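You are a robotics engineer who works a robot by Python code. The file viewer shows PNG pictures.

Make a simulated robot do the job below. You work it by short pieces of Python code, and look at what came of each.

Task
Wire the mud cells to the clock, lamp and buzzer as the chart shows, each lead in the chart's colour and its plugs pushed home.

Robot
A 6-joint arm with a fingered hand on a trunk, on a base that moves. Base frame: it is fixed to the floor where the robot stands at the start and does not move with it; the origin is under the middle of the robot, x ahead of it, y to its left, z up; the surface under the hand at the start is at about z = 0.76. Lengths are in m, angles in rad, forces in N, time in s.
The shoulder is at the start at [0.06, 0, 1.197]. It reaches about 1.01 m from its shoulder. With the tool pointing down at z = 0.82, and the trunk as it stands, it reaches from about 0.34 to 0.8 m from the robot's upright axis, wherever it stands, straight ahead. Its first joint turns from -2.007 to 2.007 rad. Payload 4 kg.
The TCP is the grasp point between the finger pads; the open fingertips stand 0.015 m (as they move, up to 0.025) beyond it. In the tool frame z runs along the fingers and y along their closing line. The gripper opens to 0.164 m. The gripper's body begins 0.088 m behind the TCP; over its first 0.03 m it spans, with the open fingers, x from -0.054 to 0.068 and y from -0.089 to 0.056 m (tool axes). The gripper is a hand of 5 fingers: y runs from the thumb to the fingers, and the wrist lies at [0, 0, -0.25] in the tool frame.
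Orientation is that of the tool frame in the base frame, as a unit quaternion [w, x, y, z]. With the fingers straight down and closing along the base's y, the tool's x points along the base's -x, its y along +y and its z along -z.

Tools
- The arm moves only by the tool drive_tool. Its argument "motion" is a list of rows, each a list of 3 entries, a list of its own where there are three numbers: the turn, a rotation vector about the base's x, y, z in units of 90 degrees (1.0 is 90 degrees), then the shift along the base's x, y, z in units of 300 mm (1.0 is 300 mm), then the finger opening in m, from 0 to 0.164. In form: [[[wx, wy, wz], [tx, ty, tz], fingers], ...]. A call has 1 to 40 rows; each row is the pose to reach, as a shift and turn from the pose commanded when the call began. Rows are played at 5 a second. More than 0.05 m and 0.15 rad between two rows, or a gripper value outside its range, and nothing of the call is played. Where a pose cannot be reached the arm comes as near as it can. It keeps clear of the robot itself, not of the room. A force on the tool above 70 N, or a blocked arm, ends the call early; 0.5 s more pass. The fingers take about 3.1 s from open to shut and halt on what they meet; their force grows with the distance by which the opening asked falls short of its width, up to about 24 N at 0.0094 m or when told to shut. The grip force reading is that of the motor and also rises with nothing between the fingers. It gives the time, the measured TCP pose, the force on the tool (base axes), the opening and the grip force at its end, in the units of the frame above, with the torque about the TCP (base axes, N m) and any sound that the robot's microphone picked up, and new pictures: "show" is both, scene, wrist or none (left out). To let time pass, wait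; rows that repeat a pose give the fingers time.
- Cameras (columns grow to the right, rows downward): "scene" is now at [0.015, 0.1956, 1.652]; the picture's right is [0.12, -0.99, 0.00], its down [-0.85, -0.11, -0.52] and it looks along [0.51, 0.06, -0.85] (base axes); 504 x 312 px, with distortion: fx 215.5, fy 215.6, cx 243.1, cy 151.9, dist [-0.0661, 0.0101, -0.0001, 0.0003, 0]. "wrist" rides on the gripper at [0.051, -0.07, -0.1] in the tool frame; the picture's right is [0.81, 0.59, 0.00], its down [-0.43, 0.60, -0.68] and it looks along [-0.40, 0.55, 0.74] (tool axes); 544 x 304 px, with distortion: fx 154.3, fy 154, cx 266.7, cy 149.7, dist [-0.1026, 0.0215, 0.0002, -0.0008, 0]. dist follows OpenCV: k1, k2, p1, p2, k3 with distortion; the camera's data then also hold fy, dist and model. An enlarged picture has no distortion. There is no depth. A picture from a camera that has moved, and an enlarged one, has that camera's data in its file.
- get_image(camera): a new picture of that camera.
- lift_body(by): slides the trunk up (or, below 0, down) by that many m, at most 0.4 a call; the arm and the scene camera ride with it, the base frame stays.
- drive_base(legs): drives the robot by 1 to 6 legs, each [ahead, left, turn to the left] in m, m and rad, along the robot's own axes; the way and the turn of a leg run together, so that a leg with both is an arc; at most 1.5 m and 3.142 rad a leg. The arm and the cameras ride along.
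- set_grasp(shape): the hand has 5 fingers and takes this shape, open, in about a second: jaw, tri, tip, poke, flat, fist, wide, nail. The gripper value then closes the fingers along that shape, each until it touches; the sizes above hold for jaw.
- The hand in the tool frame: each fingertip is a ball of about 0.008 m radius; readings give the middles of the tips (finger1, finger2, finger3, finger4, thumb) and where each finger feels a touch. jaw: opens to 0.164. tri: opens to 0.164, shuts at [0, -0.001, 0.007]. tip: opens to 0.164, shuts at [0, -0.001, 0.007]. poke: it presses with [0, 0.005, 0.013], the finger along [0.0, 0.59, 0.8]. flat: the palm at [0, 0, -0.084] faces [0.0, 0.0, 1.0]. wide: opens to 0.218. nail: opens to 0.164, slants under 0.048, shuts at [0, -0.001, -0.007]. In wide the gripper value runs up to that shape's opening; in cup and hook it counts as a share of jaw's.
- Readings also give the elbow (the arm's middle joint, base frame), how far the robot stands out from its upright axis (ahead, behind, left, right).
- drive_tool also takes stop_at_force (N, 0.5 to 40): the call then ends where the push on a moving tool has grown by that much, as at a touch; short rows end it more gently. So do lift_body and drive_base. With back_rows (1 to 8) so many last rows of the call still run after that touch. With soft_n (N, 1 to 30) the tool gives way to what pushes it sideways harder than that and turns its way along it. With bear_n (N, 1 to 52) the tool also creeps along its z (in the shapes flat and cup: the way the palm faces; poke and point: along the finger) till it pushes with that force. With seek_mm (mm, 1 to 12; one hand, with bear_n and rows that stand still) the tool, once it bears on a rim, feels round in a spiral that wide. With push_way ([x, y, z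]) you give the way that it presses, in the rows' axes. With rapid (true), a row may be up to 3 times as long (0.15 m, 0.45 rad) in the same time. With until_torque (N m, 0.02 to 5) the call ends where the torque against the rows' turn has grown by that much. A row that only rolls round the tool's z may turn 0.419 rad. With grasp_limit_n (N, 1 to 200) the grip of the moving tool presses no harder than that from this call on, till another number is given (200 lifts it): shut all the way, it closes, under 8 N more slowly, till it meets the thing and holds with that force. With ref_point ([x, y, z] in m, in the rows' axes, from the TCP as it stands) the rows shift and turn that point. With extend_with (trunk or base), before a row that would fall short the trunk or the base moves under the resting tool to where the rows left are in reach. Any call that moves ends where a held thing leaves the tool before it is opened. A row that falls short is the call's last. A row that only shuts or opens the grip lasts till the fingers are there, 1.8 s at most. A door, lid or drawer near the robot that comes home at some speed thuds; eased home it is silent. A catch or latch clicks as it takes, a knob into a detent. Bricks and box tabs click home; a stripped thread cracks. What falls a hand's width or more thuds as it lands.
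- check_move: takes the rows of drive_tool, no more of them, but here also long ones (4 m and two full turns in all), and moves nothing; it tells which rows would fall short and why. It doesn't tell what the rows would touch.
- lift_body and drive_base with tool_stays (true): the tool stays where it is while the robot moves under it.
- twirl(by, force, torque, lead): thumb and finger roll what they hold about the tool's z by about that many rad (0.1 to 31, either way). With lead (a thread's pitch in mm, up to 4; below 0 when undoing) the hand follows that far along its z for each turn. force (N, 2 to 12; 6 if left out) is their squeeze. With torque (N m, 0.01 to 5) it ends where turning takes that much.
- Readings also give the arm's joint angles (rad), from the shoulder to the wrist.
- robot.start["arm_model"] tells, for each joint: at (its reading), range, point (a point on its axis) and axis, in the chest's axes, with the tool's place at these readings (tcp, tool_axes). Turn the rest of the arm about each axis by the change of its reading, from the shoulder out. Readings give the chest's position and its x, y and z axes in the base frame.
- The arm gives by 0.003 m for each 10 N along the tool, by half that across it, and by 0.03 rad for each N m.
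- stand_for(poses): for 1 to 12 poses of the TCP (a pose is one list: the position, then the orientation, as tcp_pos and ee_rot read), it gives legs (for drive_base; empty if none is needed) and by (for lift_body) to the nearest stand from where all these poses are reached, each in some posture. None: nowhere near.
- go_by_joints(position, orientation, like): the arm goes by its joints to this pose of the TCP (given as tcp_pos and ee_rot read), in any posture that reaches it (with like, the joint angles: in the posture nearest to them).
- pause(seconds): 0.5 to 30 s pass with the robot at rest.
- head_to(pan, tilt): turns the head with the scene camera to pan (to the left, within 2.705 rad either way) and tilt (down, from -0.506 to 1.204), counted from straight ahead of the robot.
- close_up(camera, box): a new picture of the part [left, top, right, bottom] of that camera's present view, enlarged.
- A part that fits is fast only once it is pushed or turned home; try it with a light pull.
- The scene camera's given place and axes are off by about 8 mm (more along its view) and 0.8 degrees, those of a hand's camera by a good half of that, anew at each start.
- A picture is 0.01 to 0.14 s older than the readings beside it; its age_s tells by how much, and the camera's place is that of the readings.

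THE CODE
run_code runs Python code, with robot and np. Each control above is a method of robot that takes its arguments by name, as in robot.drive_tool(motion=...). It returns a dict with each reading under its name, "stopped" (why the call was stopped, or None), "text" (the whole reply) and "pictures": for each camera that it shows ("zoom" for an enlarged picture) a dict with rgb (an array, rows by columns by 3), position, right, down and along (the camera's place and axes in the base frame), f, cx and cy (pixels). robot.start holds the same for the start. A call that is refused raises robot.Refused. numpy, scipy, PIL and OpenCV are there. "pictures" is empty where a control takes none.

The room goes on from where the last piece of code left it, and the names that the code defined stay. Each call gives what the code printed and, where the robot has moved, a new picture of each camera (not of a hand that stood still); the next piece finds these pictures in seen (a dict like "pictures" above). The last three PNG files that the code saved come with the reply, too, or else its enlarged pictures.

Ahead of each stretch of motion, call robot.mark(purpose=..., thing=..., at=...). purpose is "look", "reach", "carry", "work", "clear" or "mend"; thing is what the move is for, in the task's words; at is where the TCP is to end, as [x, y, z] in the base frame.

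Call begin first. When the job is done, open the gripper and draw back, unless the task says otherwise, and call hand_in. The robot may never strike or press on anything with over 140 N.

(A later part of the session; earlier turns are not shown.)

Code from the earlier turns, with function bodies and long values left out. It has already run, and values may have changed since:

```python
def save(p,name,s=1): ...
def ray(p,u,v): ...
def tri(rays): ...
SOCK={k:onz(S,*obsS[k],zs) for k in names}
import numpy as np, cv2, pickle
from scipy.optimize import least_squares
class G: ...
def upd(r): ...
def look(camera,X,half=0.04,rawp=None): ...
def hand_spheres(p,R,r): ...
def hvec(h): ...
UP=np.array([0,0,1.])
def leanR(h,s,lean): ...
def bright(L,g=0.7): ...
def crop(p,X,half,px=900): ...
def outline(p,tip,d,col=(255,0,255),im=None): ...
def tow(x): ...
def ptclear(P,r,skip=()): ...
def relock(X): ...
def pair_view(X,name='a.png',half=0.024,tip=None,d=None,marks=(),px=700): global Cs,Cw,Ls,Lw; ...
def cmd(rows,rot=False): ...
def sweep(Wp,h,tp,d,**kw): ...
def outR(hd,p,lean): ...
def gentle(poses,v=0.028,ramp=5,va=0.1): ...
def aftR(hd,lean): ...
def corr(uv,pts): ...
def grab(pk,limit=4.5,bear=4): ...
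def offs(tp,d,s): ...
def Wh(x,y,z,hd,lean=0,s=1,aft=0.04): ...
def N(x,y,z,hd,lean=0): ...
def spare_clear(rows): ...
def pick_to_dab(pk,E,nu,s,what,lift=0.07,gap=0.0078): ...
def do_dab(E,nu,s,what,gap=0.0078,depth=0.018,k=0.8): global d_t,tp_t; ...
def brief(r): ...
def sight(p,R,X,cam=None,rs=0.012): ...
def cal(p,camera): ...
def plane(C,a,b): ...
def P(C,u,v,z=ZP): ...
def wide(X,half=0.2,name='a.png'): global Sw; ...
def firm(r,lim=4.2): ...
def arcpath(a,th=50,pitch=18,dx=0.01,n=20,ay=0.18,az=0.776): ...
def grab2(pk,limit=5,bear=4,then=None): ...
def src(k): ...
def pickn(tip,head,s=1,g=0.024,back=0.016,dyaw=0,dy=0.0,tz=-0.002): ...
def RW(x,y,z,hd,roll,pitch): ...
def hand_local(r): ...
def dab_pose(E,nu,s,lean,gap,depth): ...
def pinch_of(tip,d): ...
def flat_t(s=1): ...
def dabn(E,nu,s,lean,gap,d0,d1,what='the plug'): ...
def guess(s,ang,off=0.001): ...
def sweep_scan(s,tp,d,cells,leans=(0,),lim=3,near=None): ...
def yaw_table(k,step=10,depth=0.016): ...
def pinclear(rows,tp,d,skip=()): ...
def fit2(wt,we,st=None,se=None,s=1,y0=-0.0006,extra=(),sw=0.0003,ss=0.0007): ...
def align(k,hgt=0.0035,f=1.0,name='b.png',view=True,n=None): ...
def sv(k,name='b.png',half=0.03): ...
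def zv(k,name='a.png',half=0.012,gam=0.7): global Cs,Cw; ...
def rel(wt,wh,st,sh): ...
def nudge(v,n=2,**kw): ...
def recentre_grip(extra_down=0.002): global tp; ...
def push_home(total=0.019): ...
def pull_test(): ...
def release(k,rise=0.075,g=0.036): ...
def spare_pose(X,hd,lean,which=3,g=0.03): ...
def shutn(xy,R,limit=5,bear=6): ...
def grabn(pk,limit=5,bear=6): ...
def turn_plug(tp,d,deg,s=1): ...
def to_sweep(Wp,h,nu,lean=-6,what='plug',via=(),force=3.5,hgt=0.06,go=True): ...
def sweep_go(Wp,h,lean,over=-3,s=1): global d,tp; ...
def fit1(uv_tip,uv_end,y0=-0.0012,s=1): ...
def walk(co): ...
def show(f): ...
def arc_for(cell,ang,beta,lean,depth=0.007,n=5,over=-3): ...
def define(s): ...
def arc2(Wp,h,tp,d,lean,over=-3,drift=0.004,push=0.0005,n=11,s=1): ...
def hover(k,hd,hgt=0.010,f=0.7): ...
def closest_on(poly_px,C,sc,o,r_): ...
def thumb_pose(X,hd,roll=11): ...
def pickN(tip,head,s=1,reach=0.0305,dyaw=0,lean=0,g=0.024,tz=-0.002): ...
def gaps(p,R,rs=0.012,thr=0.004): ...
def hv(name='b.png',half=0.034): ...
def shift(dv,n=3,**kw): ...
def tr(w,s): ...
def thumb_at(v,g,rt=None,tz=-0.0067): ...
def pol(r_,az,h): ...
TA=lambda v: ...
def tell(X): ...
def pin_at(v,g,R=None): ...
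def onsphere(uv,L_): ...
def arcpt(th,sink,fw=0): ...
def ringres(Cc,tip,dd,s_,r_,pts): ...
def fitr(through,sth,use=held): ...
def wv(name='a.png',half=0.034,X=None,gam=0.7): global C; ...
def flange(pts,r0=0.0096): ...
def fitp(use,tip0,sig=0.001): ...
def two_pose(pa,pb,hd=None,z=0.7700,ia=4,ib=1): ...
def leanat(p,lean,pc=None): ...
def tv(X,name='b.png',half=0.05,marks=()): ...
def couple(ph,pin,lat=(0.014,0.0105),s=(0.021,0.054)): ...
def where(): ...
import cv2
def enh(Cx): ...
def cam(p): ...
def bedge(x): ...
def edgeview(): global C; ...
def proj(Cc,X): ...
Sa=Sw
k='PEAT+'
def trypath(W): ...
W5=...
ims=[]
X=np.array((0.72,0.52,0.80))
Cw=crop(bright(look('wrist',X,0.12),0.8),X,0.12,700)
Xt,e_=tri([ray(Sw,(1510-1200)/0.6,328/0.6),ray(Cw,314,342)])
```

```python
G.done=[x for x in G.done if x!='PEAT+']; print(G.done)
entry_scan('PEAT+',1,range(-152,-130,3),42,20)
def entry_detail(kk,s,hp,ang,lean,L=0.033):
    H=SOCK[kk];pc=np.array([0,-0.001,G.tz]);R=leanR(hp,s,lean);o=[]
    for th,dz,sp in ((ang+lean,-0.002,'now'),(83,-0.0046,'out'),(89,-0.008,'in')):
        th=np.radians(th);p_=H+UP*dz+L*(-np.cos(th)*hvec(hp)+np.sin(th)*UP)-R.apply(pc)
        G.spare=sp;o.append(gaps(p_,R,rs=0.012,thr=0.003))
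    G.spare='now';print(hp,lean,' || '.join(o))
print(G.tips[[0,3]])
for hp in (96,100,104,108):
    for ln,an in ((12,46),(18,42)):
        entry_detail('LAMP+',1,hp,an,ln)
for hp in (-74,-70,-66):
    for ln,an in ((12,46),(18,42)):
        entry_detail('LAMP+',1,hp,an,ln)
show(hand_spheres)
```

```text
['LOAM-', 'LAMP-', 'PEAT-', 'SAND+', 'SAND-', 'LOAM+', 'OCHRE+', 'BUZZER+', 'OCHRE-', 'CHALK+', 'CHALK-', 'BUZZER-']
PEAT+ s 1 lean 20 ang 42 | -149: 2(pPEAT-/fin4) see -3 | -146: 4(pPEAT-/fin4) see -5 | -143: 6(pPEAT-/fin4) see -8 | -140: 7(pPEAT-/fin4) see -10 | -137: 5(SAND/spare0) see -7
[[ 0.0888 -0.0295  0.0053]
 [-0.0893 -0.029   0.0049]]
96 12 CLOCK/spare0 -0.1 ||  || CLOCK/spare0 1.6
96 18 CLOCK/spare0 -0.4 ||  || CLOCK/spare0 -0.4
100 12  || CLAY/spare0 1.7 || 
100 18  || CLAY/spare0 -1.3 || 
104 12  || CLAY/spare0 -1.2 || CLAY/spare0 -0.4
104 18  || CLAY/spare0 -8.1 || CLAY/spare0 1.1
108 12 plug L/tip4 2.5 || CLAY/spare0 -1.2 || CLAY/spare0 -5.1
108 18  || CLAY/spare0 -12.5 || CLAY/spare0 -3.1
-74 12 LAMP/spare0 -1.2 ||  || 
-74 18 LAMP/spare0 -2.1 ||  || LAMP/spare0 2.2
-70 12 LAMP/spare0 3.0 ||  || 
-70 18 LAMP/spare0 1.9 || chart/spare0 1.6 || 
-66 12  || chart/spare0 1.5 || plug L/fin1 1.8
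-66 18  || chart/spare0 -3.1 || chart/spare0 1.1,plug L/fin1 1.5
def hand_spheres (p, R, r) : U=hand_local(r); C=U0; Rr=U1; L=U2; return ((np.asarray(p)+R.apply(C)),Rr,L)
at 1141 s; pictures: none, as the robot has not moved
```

```python
define('''
def lay_to_rim(W,cell,nu,what,lean=20,dH=11,ang=45,vl=0.022,E=None,limit=4.5,need=2):
    G.dab=dict(cell=cell,nu=nu,lean=lean,dH=dH,ang=ang)
    DP=dab3(cell,nu,lean,ang=ang,A=0.0215,dH=dH,E=E);pre=up(DP[0],0.004);H=nu+dH*G.s
    r=carry(list(W)+[(pre[0]+UP*0.022,H,lean),(pre[0],H,lean)],what,vl=vl,limit=limit,need=need)
    if r: rimview()
    return r
''')
r=lay_to_rim([((0.645,0.501,1.085),200,25),((0.622,0.492,1.068),200,25),((0.575,0.466,1.05),200,24),((0.509,0.435,1.006),198,22),((0.463,0.41,0.94),194,20),((0.447,0.392,0.885),191,20)],'SILT',180,'red plug to the rim of SILT to tilt it',limit=5)
wide((0.58,0.42,0.82),0.2,'a.png')
```

```text
21 0.0 [0.01, 0.06, 0.09, 0.1, 0.07, 0.1] (np.float64(0.18), np.float64(0.93)) (np.float64(-1.45), np.float64(-0.77)) [(8.3, 'SILT', 'tip2', 18), (32.8, 'CLAY', 'spare3', 18)]
1146.5  tcp [0.4432, 0.3884, 0.8128] F [-0.9, -0.6, -0.4] gap 0.0114 4.9 touch [None, [0.0082, 0.005, -0.0077], [-0.0075, 0.0046, -0.0076], None, [0.0001, -0.0074, -0.0085]]  j [-0.47, 0.16, 2.49, -0.54, 0.18, -0.78]
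    off target mm [-0.8  0.9 -2.5] deg [-0.13  0.08  0.29]
at 1147 s; pictures: scene, wrist, b.png, a.png
```

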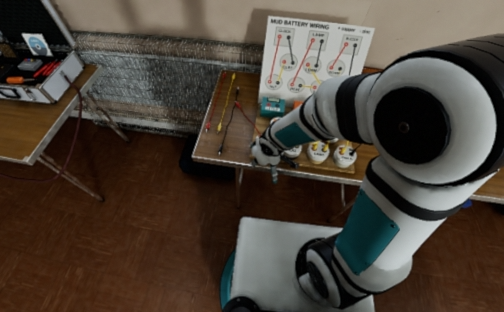

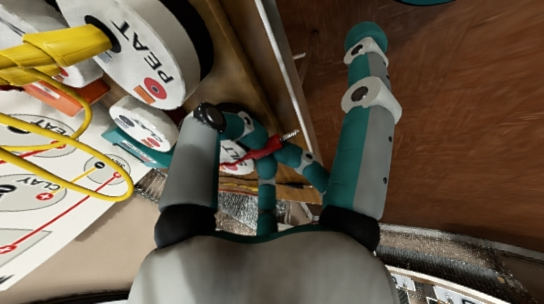

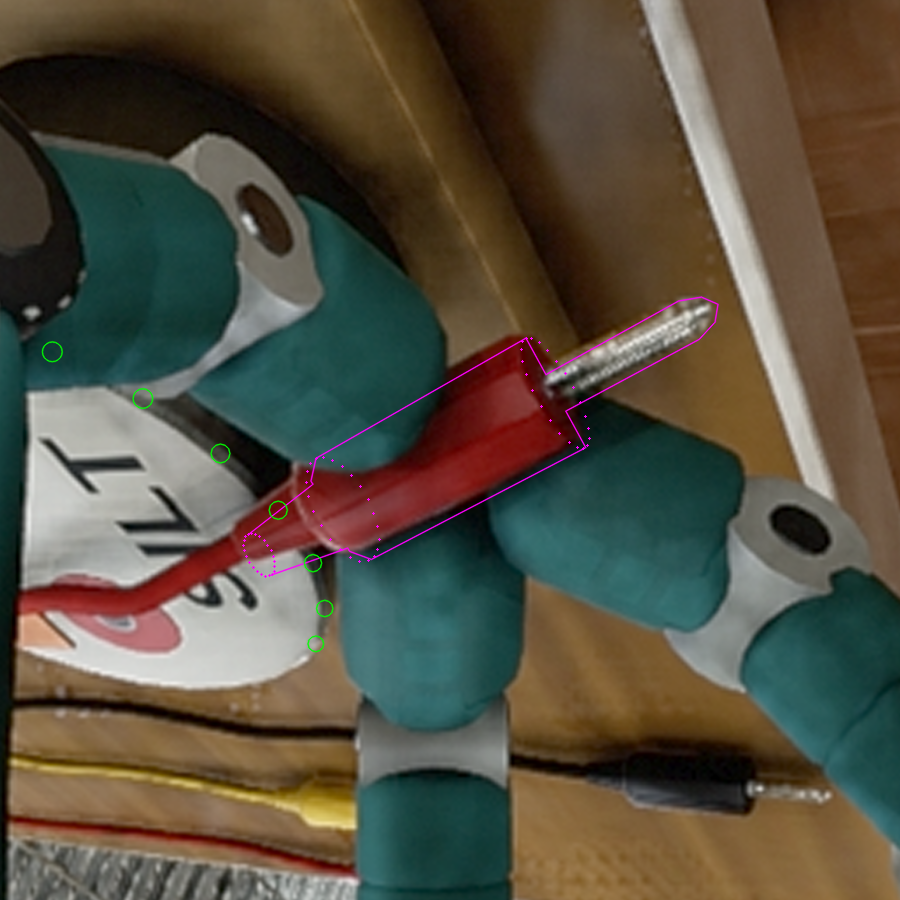

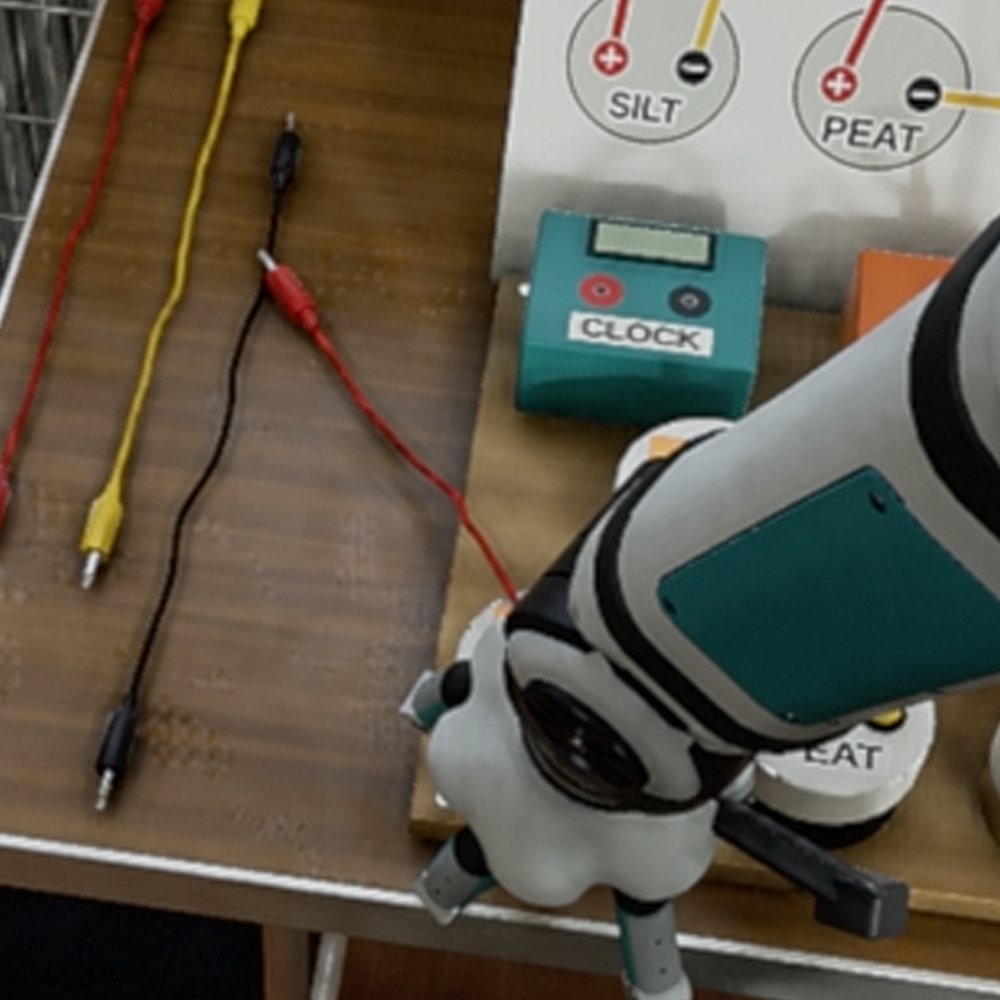

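```python
r=dab_now(A=0.0205,inward=0.001)
```

```text
SILT/fin2 -0.3,SILT/tip2 -1.6,SILT/spare3 2.6,SILT/tip4 1.7
1148.6  tcp [0.454, 0.3895, 0.7962] F [-1.9, 0.1, 0.7] gap 0.0116 3.7 touch [None, [0.0091, 0.0035, -0.0007], [-0.0096, 0.0067, -0.0089], None, [0.0016, -0.0079, -0.0046]]  j [-0.46, 0.23, 2.46, -0.66, 0.14, -0.66]
    off target mm [-0.8  0.6 -1.1] deg [0.26 0.21 0.2 ]
at 1149 s; pictures: scene, wrist, b.png
```

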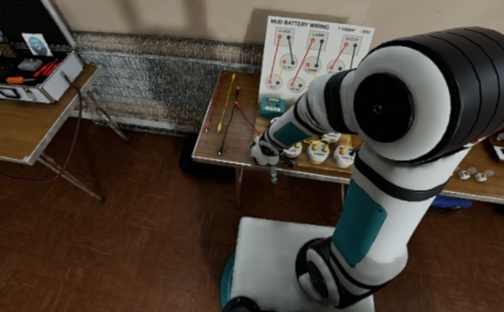

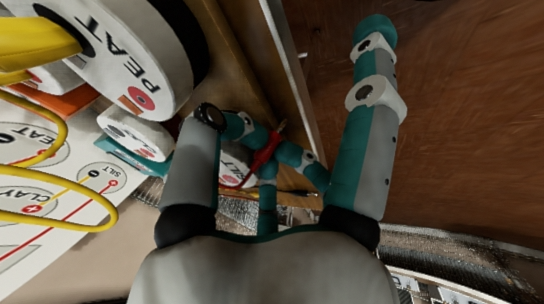

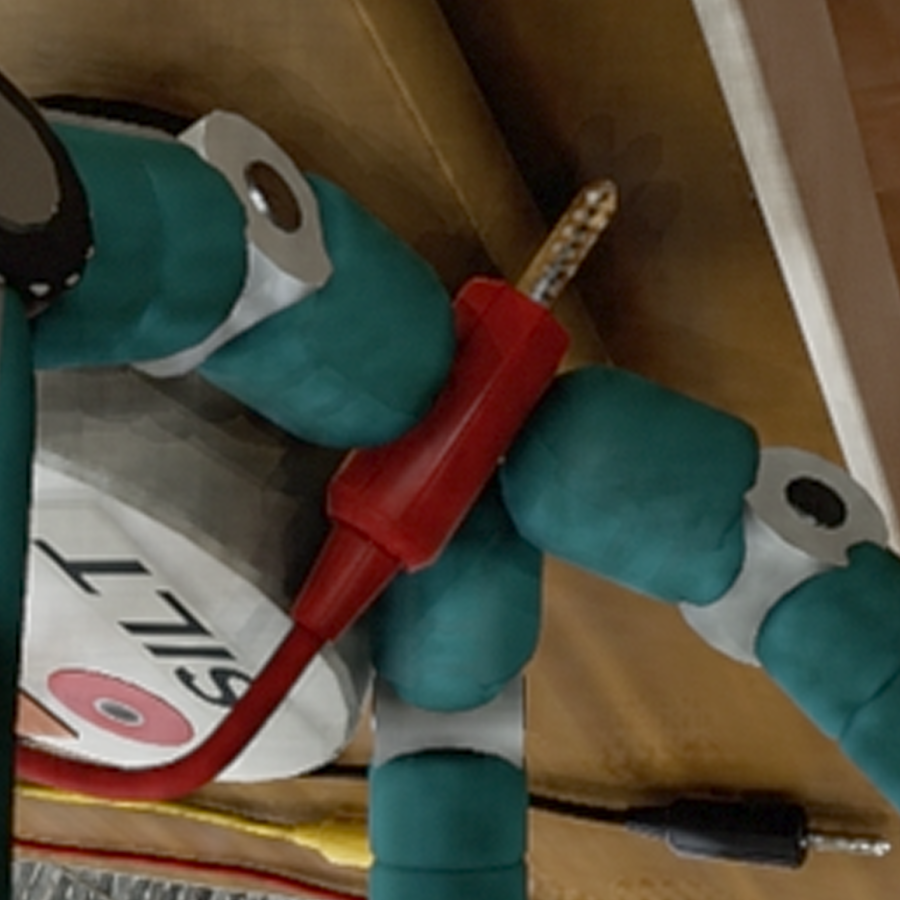

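```python
tp,d=fitw2((611,181),(314,624))
print(tp,d)
pose_scan((20,24),(-146,-141,-137))
end_scan((-150,-144,-138),(0,3,6))
X=np.array((0.51,0.32,0.87))
Cw=crop(bright(look('wrist',X,0.1),0.7),X,0.08,900); save(Cw['rgb'],'a.png')
```

```text
tip [ 0.023  -0.0024  0.0195] len 0.0562 down 46.7 side -1.6 pinch [-0.0018 -0.0014 -0.0069] to tip 0.0362 offs 2.6
   scaled 0.984 [ 0.0235 -0.0036  0.0175]
[ 0.0235 -0.0036  0.0175] [ 0.6851 -0.0287  0.7279]
lean 20 slant 67 -146(h-150): 12 pPEAT-/fin4, up 1 pPEAT-/fin4, see -1 | -141(h-145): 16 PEAT/spare0, up 4 pPEAT-/fin4, see -5 | -137(h-141): 15 PEAT/spare0, up 7 pPEAT-/fin4, see -9
lean 24 slant 71 -146(h-150): 9 pPEAT-/fin4, up -1 pPEAT-/fin4, see -6 | -141(h-145): 12 pPEAT-/fin4, up 3 pPEAT-/fin4, see -9 | -137(h-141): 14 PEAT/spare0, up 5 pPEAT-/fin4, see -6
-150/+0: -4(CLAY,spare3) | -150/+3: 0(CLAY,spare3) | -150/+6: 3(plug PEAT-,fin4) | -144/+0: -4(CLAY,spare3) | -144/+3: 0(CLAY,spare3) | -144/+6: 5(CLAY,spare3) | -138/+0: -4(CLAY,spare3) | -138/+3: 0(CLAY,spare3) | -138/+6: 5(CLAY,spare3)
at 1149 s; pictures: b.png, a.png
```

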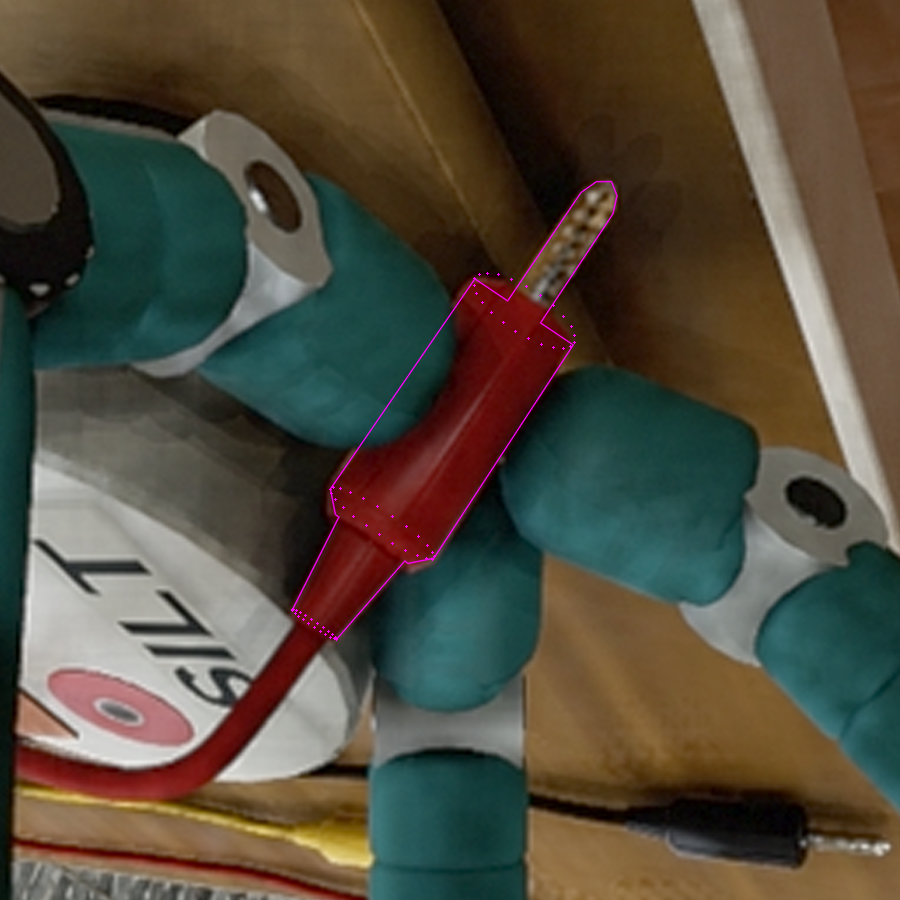

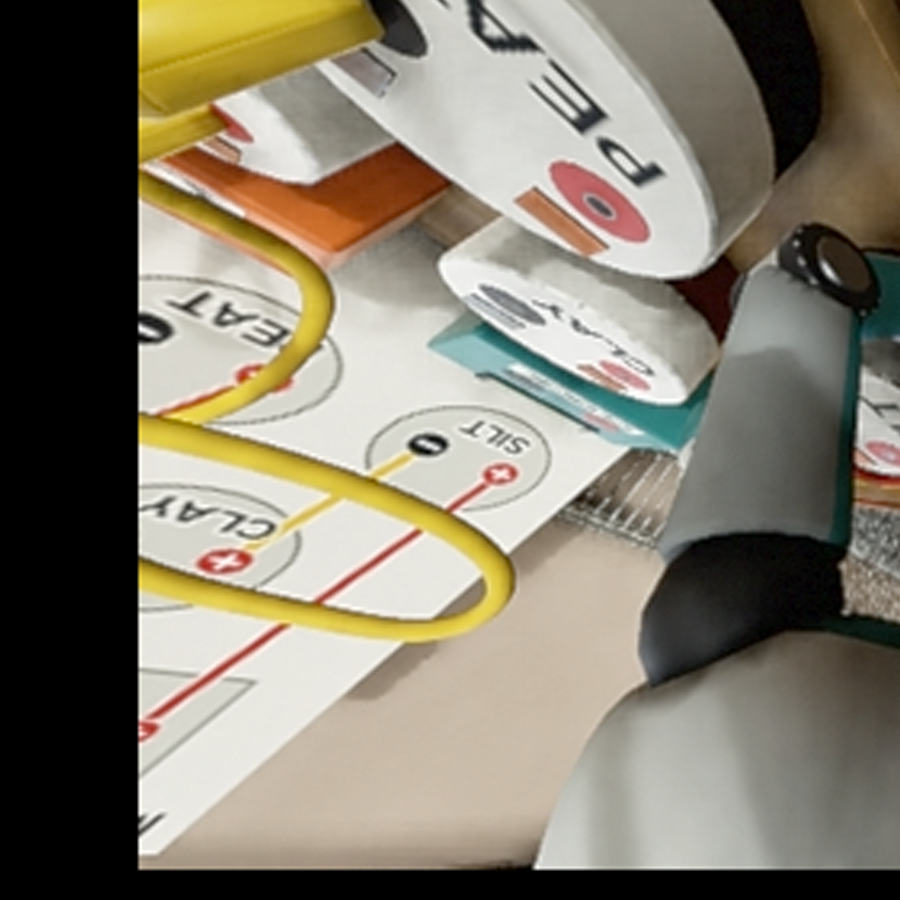

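```python
def curve3(CA,pa,CB,pb):
    pb=np.array(pb,float);t=np.linspace(0,len(pb)-1,200);B=np.c_[np.interp(t,range(len(pb)),pb[:,0]),np.interp(t,range(len(pb)),pb[:,1])]
    o=[]
    for q_ in pa:
        res_=[tri([ray(CA,*q_),ray(CB,*b_)]) for b_ in B];i=int(np.argmin([abs(x[1][0]) for x in res_]))
        o.append((res_[i][0].round(3).tolist(),round(float(res_[i][1][0])*1000,1)))
    return o
print('upper',curve3(Sa,[(500,520),(420,483),(350,497),(324,535)],Cw,[(140,575),(280,608),(420,630),(480,615),(503,585)]))
print('lower',curve3(Sa,[(335,572),(380,597),(450,602),(520,602)],Cw,[(503,585),(470,540),(380,495),(260,458),(140,428)]))
print('L6',curve3(Sa,[(640,385),(590,368),(530,400),(493,470),(505,570)],Cw,[(140,185),(270,245),(320,300),(290,370),(200,415)]))
```

```text
upper [([0.519, 0.298, 0.895], 9.8), ([0.527, 0.314, 0.898], 0.0), ([0.52, 0.334, 0.897], 0.0), ([0.509, 0.341, 0.892], 0.0)]
lower [([0.5, 0.336, 0.885], 0.0), ([0.496, 0.322, 0.88], 0.0), ([0.497, 0.301, 0.88], 0.0), ([0.502, 0.288, 0.879], 8.1)]
L6 [([0.634, 0.259, 0.834], 0.0), ([0.639, 0.277, 0.834], 0.1), ([0.607, 0.293, 0.852], 0.1), ([0.56, 0.298, 0.869], 0.0), ([0.532, 0.29, 0.853], 0.0)]
at 1149 s; pictures: none, as the robot has not moved
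```

```python
define('''
def to_hole2(head,lean,via,what,h=0.005,out=0.004,rise=0.05,last=((0,0,0.008),),go=True,vl=0.022,need=0.5):
    a=cur();pre=hole_pose(k,head,lean,h);nu=G.dab['nu']
    W=[a]+([(a[0]+hvec(nu)*out+UP*0.004,a[1],0.0),(a[0]+hvec(nu)*(out+0.002)+UP*rise,a[1],0.0)] if rise else [])
    W+=[(np.array(p_,float),leanR(h_,G.s,l_),0.0) for p_,h_,l_ in via]+[(pre[0]+np.array(o_,float),pre[1],0.0) for o_ in last]+[pre]
    pp=resample(smooth(W),vl=vl,va=0.11);G.spare='now';j=joints(pp);w=worst(pp[3:],rs=0.012);pc=pinclear(pp[3:-3],tp,d)
    print(len(pp),j['err'],j['step'],j['j6'],j['j7'],w,pc,'| end:',gaps(*pre[:2],rs=0.012,thr=0.004),pre[0].round(4))
    if not go or j['err']>0.002 or w[0][0]<need or pc[0]<3 or max(j['step'])>0.4: print('NOT MOVED');return
    robot.mark(purpose='carry',thing=what,at=[float(v) for v in pre[0]])
    r=play(pp+[pp[-1]],grasp_limit_n=4.5);zv(k,'a.png');wv('b.png');return r
''')
r=to_hole2(-138,19,[((0.482,0.39,0.872),203,19),((0.515,0.372,0.87),216,19)],'red plug for PEAT+',rise=0.055,last=((0.004,0.028,0.013),(0.001,0.008,0.006)))
```

```text
11 0.0 [0.06, 0.06, 0.05, 0.17, 0.06, 0.3] (np.float64(0.16), np.float64(0.41)) (np.float64(-2.52), np.float64(-0.68)) [(3.6, 'PEAT', 'spare0', 5), (18.6, 'SAND', 'spare0', 7), (19.4, 'plug PEAT-', 'fin4', 7), (35.6, 'SILT', 'tip2', 7)] (20.9, 'SILT', 0) | end:  [0.5092 0.3192 0.8502]
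1151.2  tcp [0.5082, 0.3203, 0.8488] F [-0.1, 0.5, 0.0] gap 0.0116 4.9 touch [None, [0.0061, 0.0057, -0.003], [-0.006, 0.0054, -0.0097], None, [-0.0002, -0.0081, -0.0062]]  j [-0.12, 0.17, 2.33, 0.47, 0.39, -2.53]
    off target mm [-1.   1.1 -1.4] deg [ 0.29 -0.   -0.1 ]
at 1151 s; pictures: scene, wrist, a.png, b.png
```

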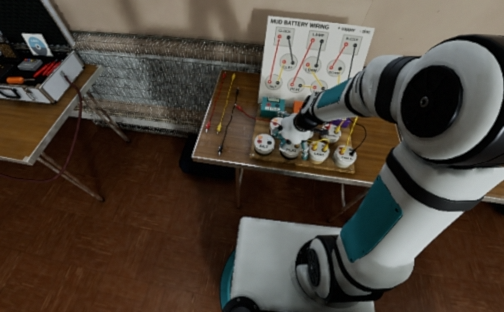

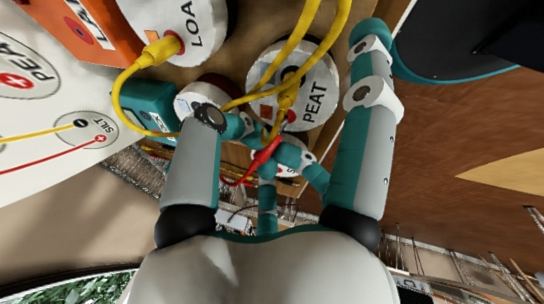

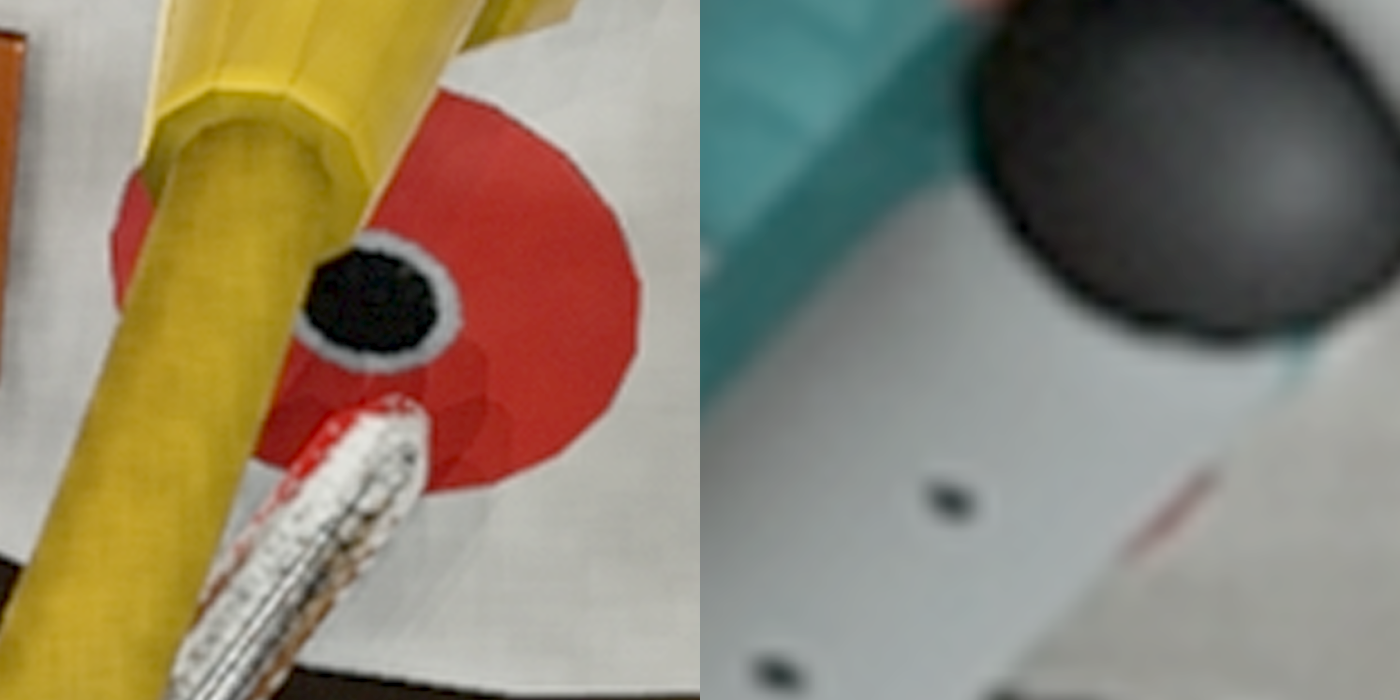

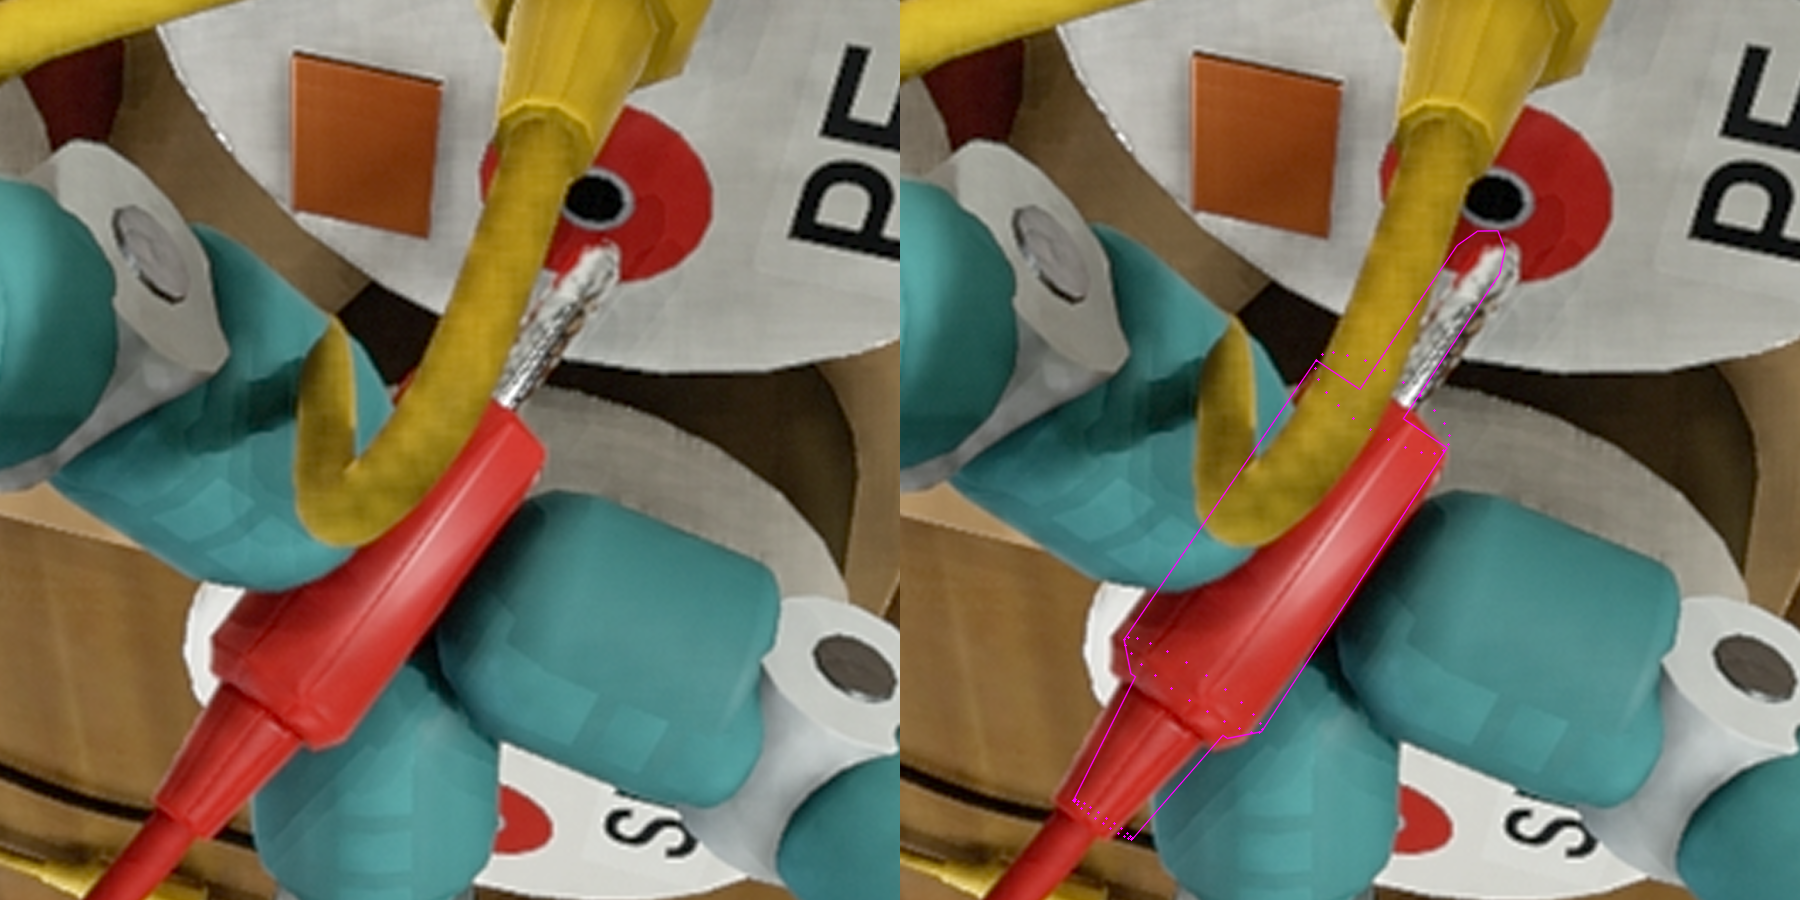

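```python
tp,d=fitw2((612,245),(182,820))
e=offset((415,402),(373,301))
if np.linalg.norm(e[:2])<0.006: r=enter2(e,'red plug')
```

```text
tip [ 0.0238 -0.0021  0.0169] len 0.0558 down 42.1 side -1.3 pinch [-0.002  -0.0013 -0.0065] to tip 0.0348 offs 2.5
   scaled 0.991 [ 0.0241 -0.0027  0.0158]
   model on the ray [-2.4 -0.2  4.8] off the ray 0.2 slant 61.3
   e [-1.9  0.2  6. ]
1152.6  tcp [0.5113, 0.3197, 0.8413] F [-0.3, -0.4, 0.3] gap 0.0116 4.6 touch [None, [0.0054, 0.0052, -0.0032], [-0.0053, 0.005, -0.0081], None, [0.0002, -0.0082, -0.0068]]  j [-0.12, 0.19, 2.33, 0.49, 0.38, -2.56]
    off target mm [ 0.8  1.2 -1.3] deg [ 0.2  -0.03 -0.22]
    [-0.03, -0.18, 0.05]
at 1153 s; pictures: scene, wrist, b.png, a.png
```

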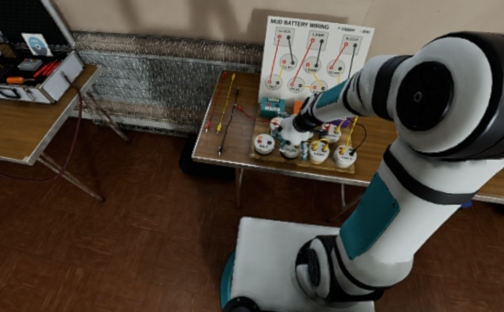

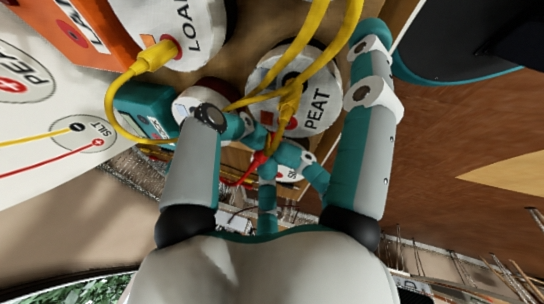

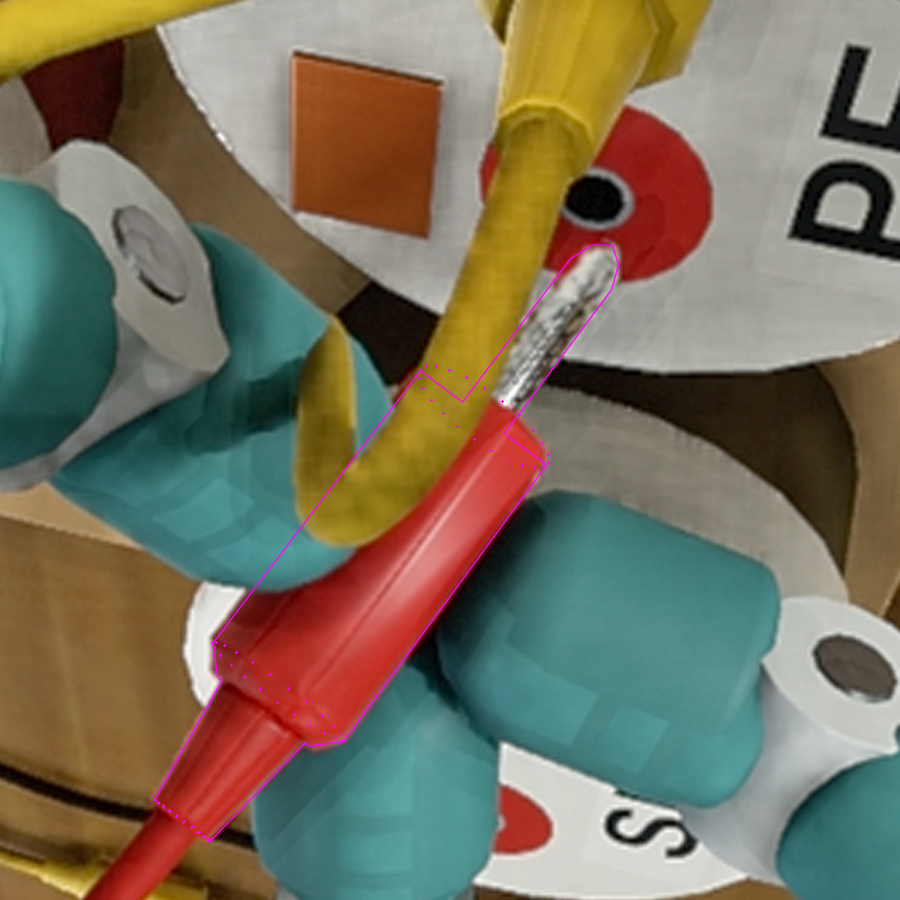

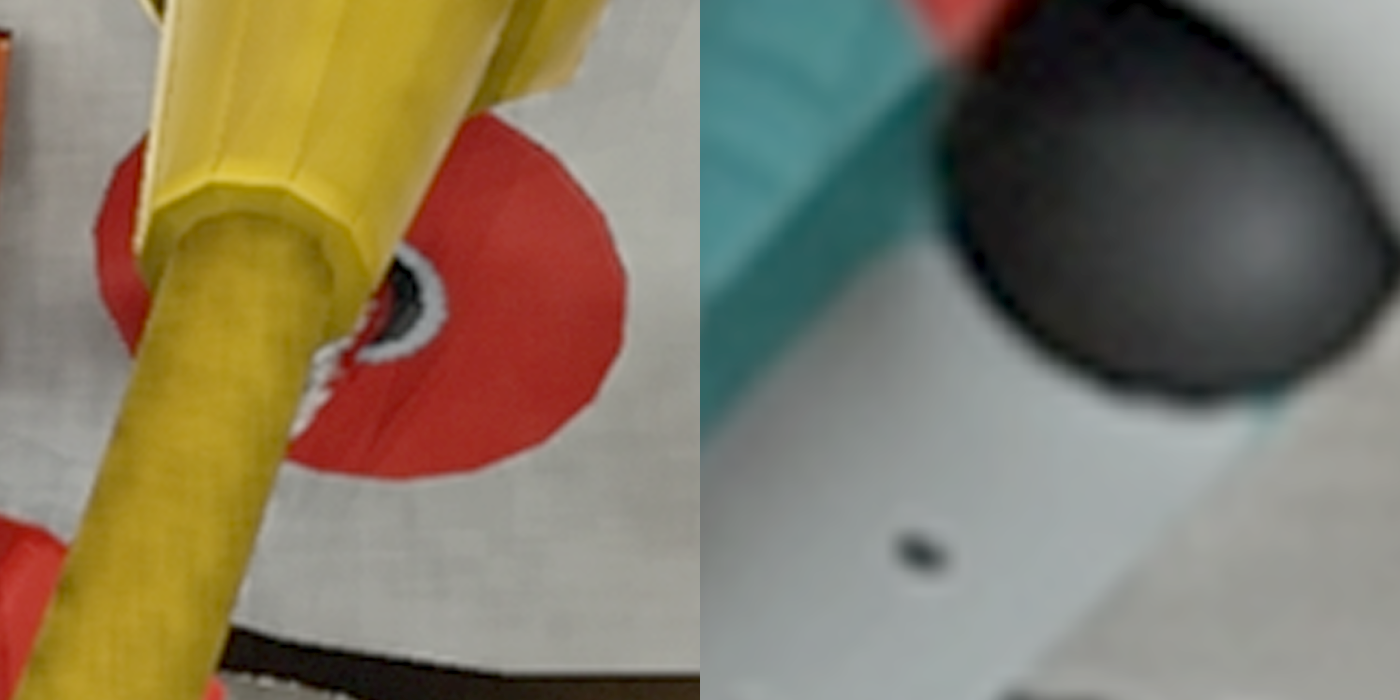

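```python
Q=np.array([P(Cw,*p_,0.821)[:2] for p_ in ((97,230),(110,170),(135,350),(290,462),(400,478),(545,440),(618,345),(622,255),(560,160),(490,110))])
so=least_squares(lambda c: np.linalg.norm(Q-c,axis=1)-0.0093,SOCK[k][:2],x_scale=1e-3);Hh=np.r_[so.x,0.821]
print('hole',((Hh-SOCK[k])*1000).round(1),(so.fun*1000).round(1),proj(Cw,Hh))
print('model tip - hole',((tow(tp)-Hh)*1000).round(1),'end ball',((tow(tp-d*0.0013)-Hh)*1000).round(1))
im=outline(Cw,tow(tp),G.R.apply(d)); save(im,'a.png')
wv('b.png')
```

```text
hole [ 0.5  1.4 -0. ] [ 0.1  0.3 -0.   0.2  0.1  0.1 -0.   0.1  0.1  0.1] [357.3532 284.1718]
model tip - hole [ 0.2 -0.2 -2.5] end ball [ 0.7  0.2 -1.4]
at 1153 s; pictures: a.png, b.png
```

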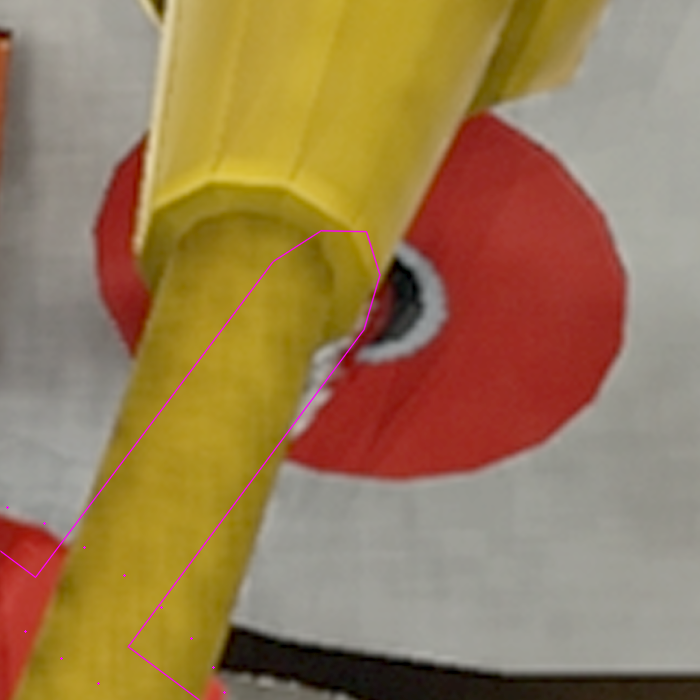

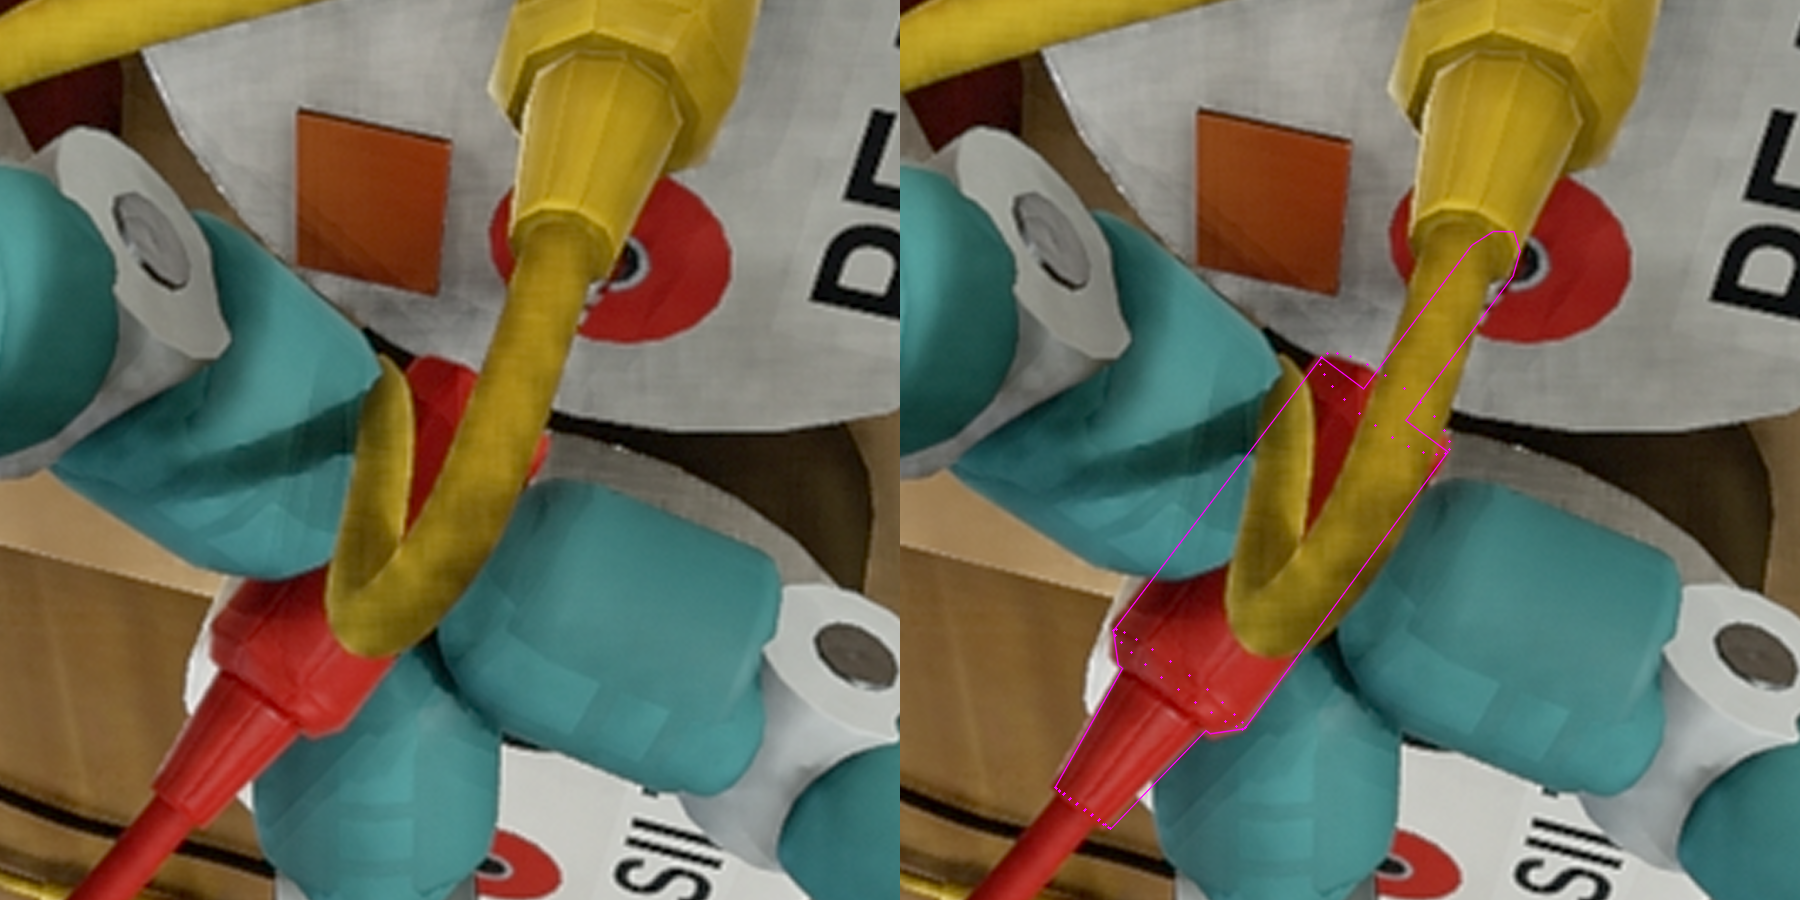

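```python
define('''
def stand2(th1=81,z1=-0.0046,dg=0.0008,shift=(0,0,0),gam=0.7):
    global gq
    a=cur();b=(a[0]+np.array(shift,float),a[1],0.0)
    gq=round(G.r['finger_gap']-dg,4);rows=arc_const(th1,z1=z1,g=gq,base=b);G.spare='out';print('   ',gq,worst(rows,rs=0.012)[:3]);G.spare='now'
    robot.mark(purpose='work',thing='stand the plug up in '+k.replace('-','−'),at=[float(v) for v in rows[-1][0]])
    pre=[b] if np.any(shift) else []
    r=play(pre+[(b[0]-UP*0.0004,a[1],gq)]+rows+[rows[-1]]*2,stop_at_force=5,grasp_limit_n=4.5);print('   ',r.get('mean force'),G.tips[[1,2,4]].round(4).tolist())
    big(gam);return r
def big(gam=0.7,half=0.03,z=0.024,name='a.png'):
    global C
    X=SOCK[k]+G.ow+UP*z
    C=crop(bright(look('wrist',X,half*1.5),gam),X,half,1000);save(C['rgb'],name)
''')
r=stand2(81,z1=-0.0046,shift=(-0.0009,-0.0004,-0.0001))
```

```text
0.0108 [(8.2, 'plug PEAT-', 'fin4', 4), (14.0, 'SAND', 'spare0', 0), (18.1, 'PEAT', 'tip1', 0)]
1155.2  tcp [0.5015, 0.3118, 0.842] F [0.1, 0.3, 0.5] gap 0.0111 0.1 touch [None, None, [-0.0059, 0.0049, -0.0076], None, [-0.0021, -0.007, -0.0064]]  j [-0.1, 0.17, 2.36, 0.51, 0.37, -2.59]
    off target mm [ 0.4  0.9 -1.2] deg [ 0.2  -0.03 -0.22]
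    [0.26, 0.46, -0.07] [[0.0078, 0.0108, -0.008], [-0.0076, 0.0111, -0.0071], [-0.001, -0.0135, -0.008]]
at 1155 s; pictures: scene, wrist, a.png
```

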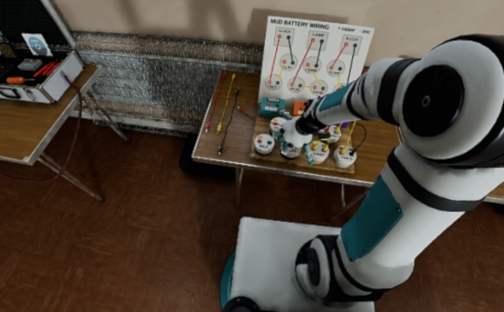

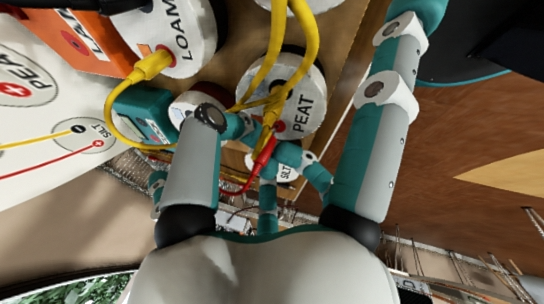

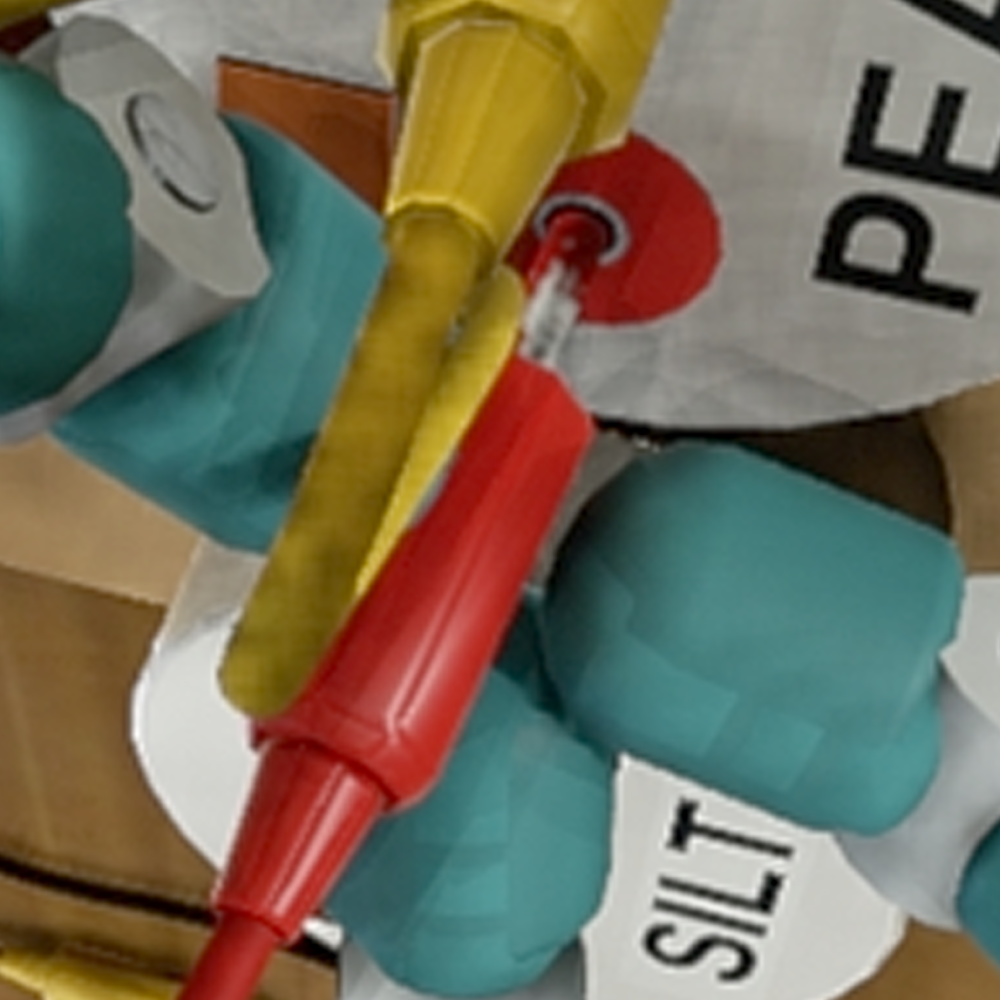

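```python
pa_,ax=fitH({'bot':[(520,355),(555,375),(592,425)],'bb':[(270,740),(330,752),(390,800)],'be':[(216,905),(250,912),(290,940)],'sh':[(300,712),(385,735),(440,778)]},rim=[(630,133),(690,170),(720,240),(700,290),(650,320),(590,320)])
q,s_=where()
```

```text
hole [ 0.7  0.8 -0. ] [-0.2  0.1 -0.  -0.   0.1 -0.2]
depth 5.4 lean 19.8 toward 63.0 axis [0.156 0.301 0.941] rms 1.21
axis at the tips (tool) [-7.7  1.7 -7.8] reach 38.2
at 1155 s; pictures: b.png
```

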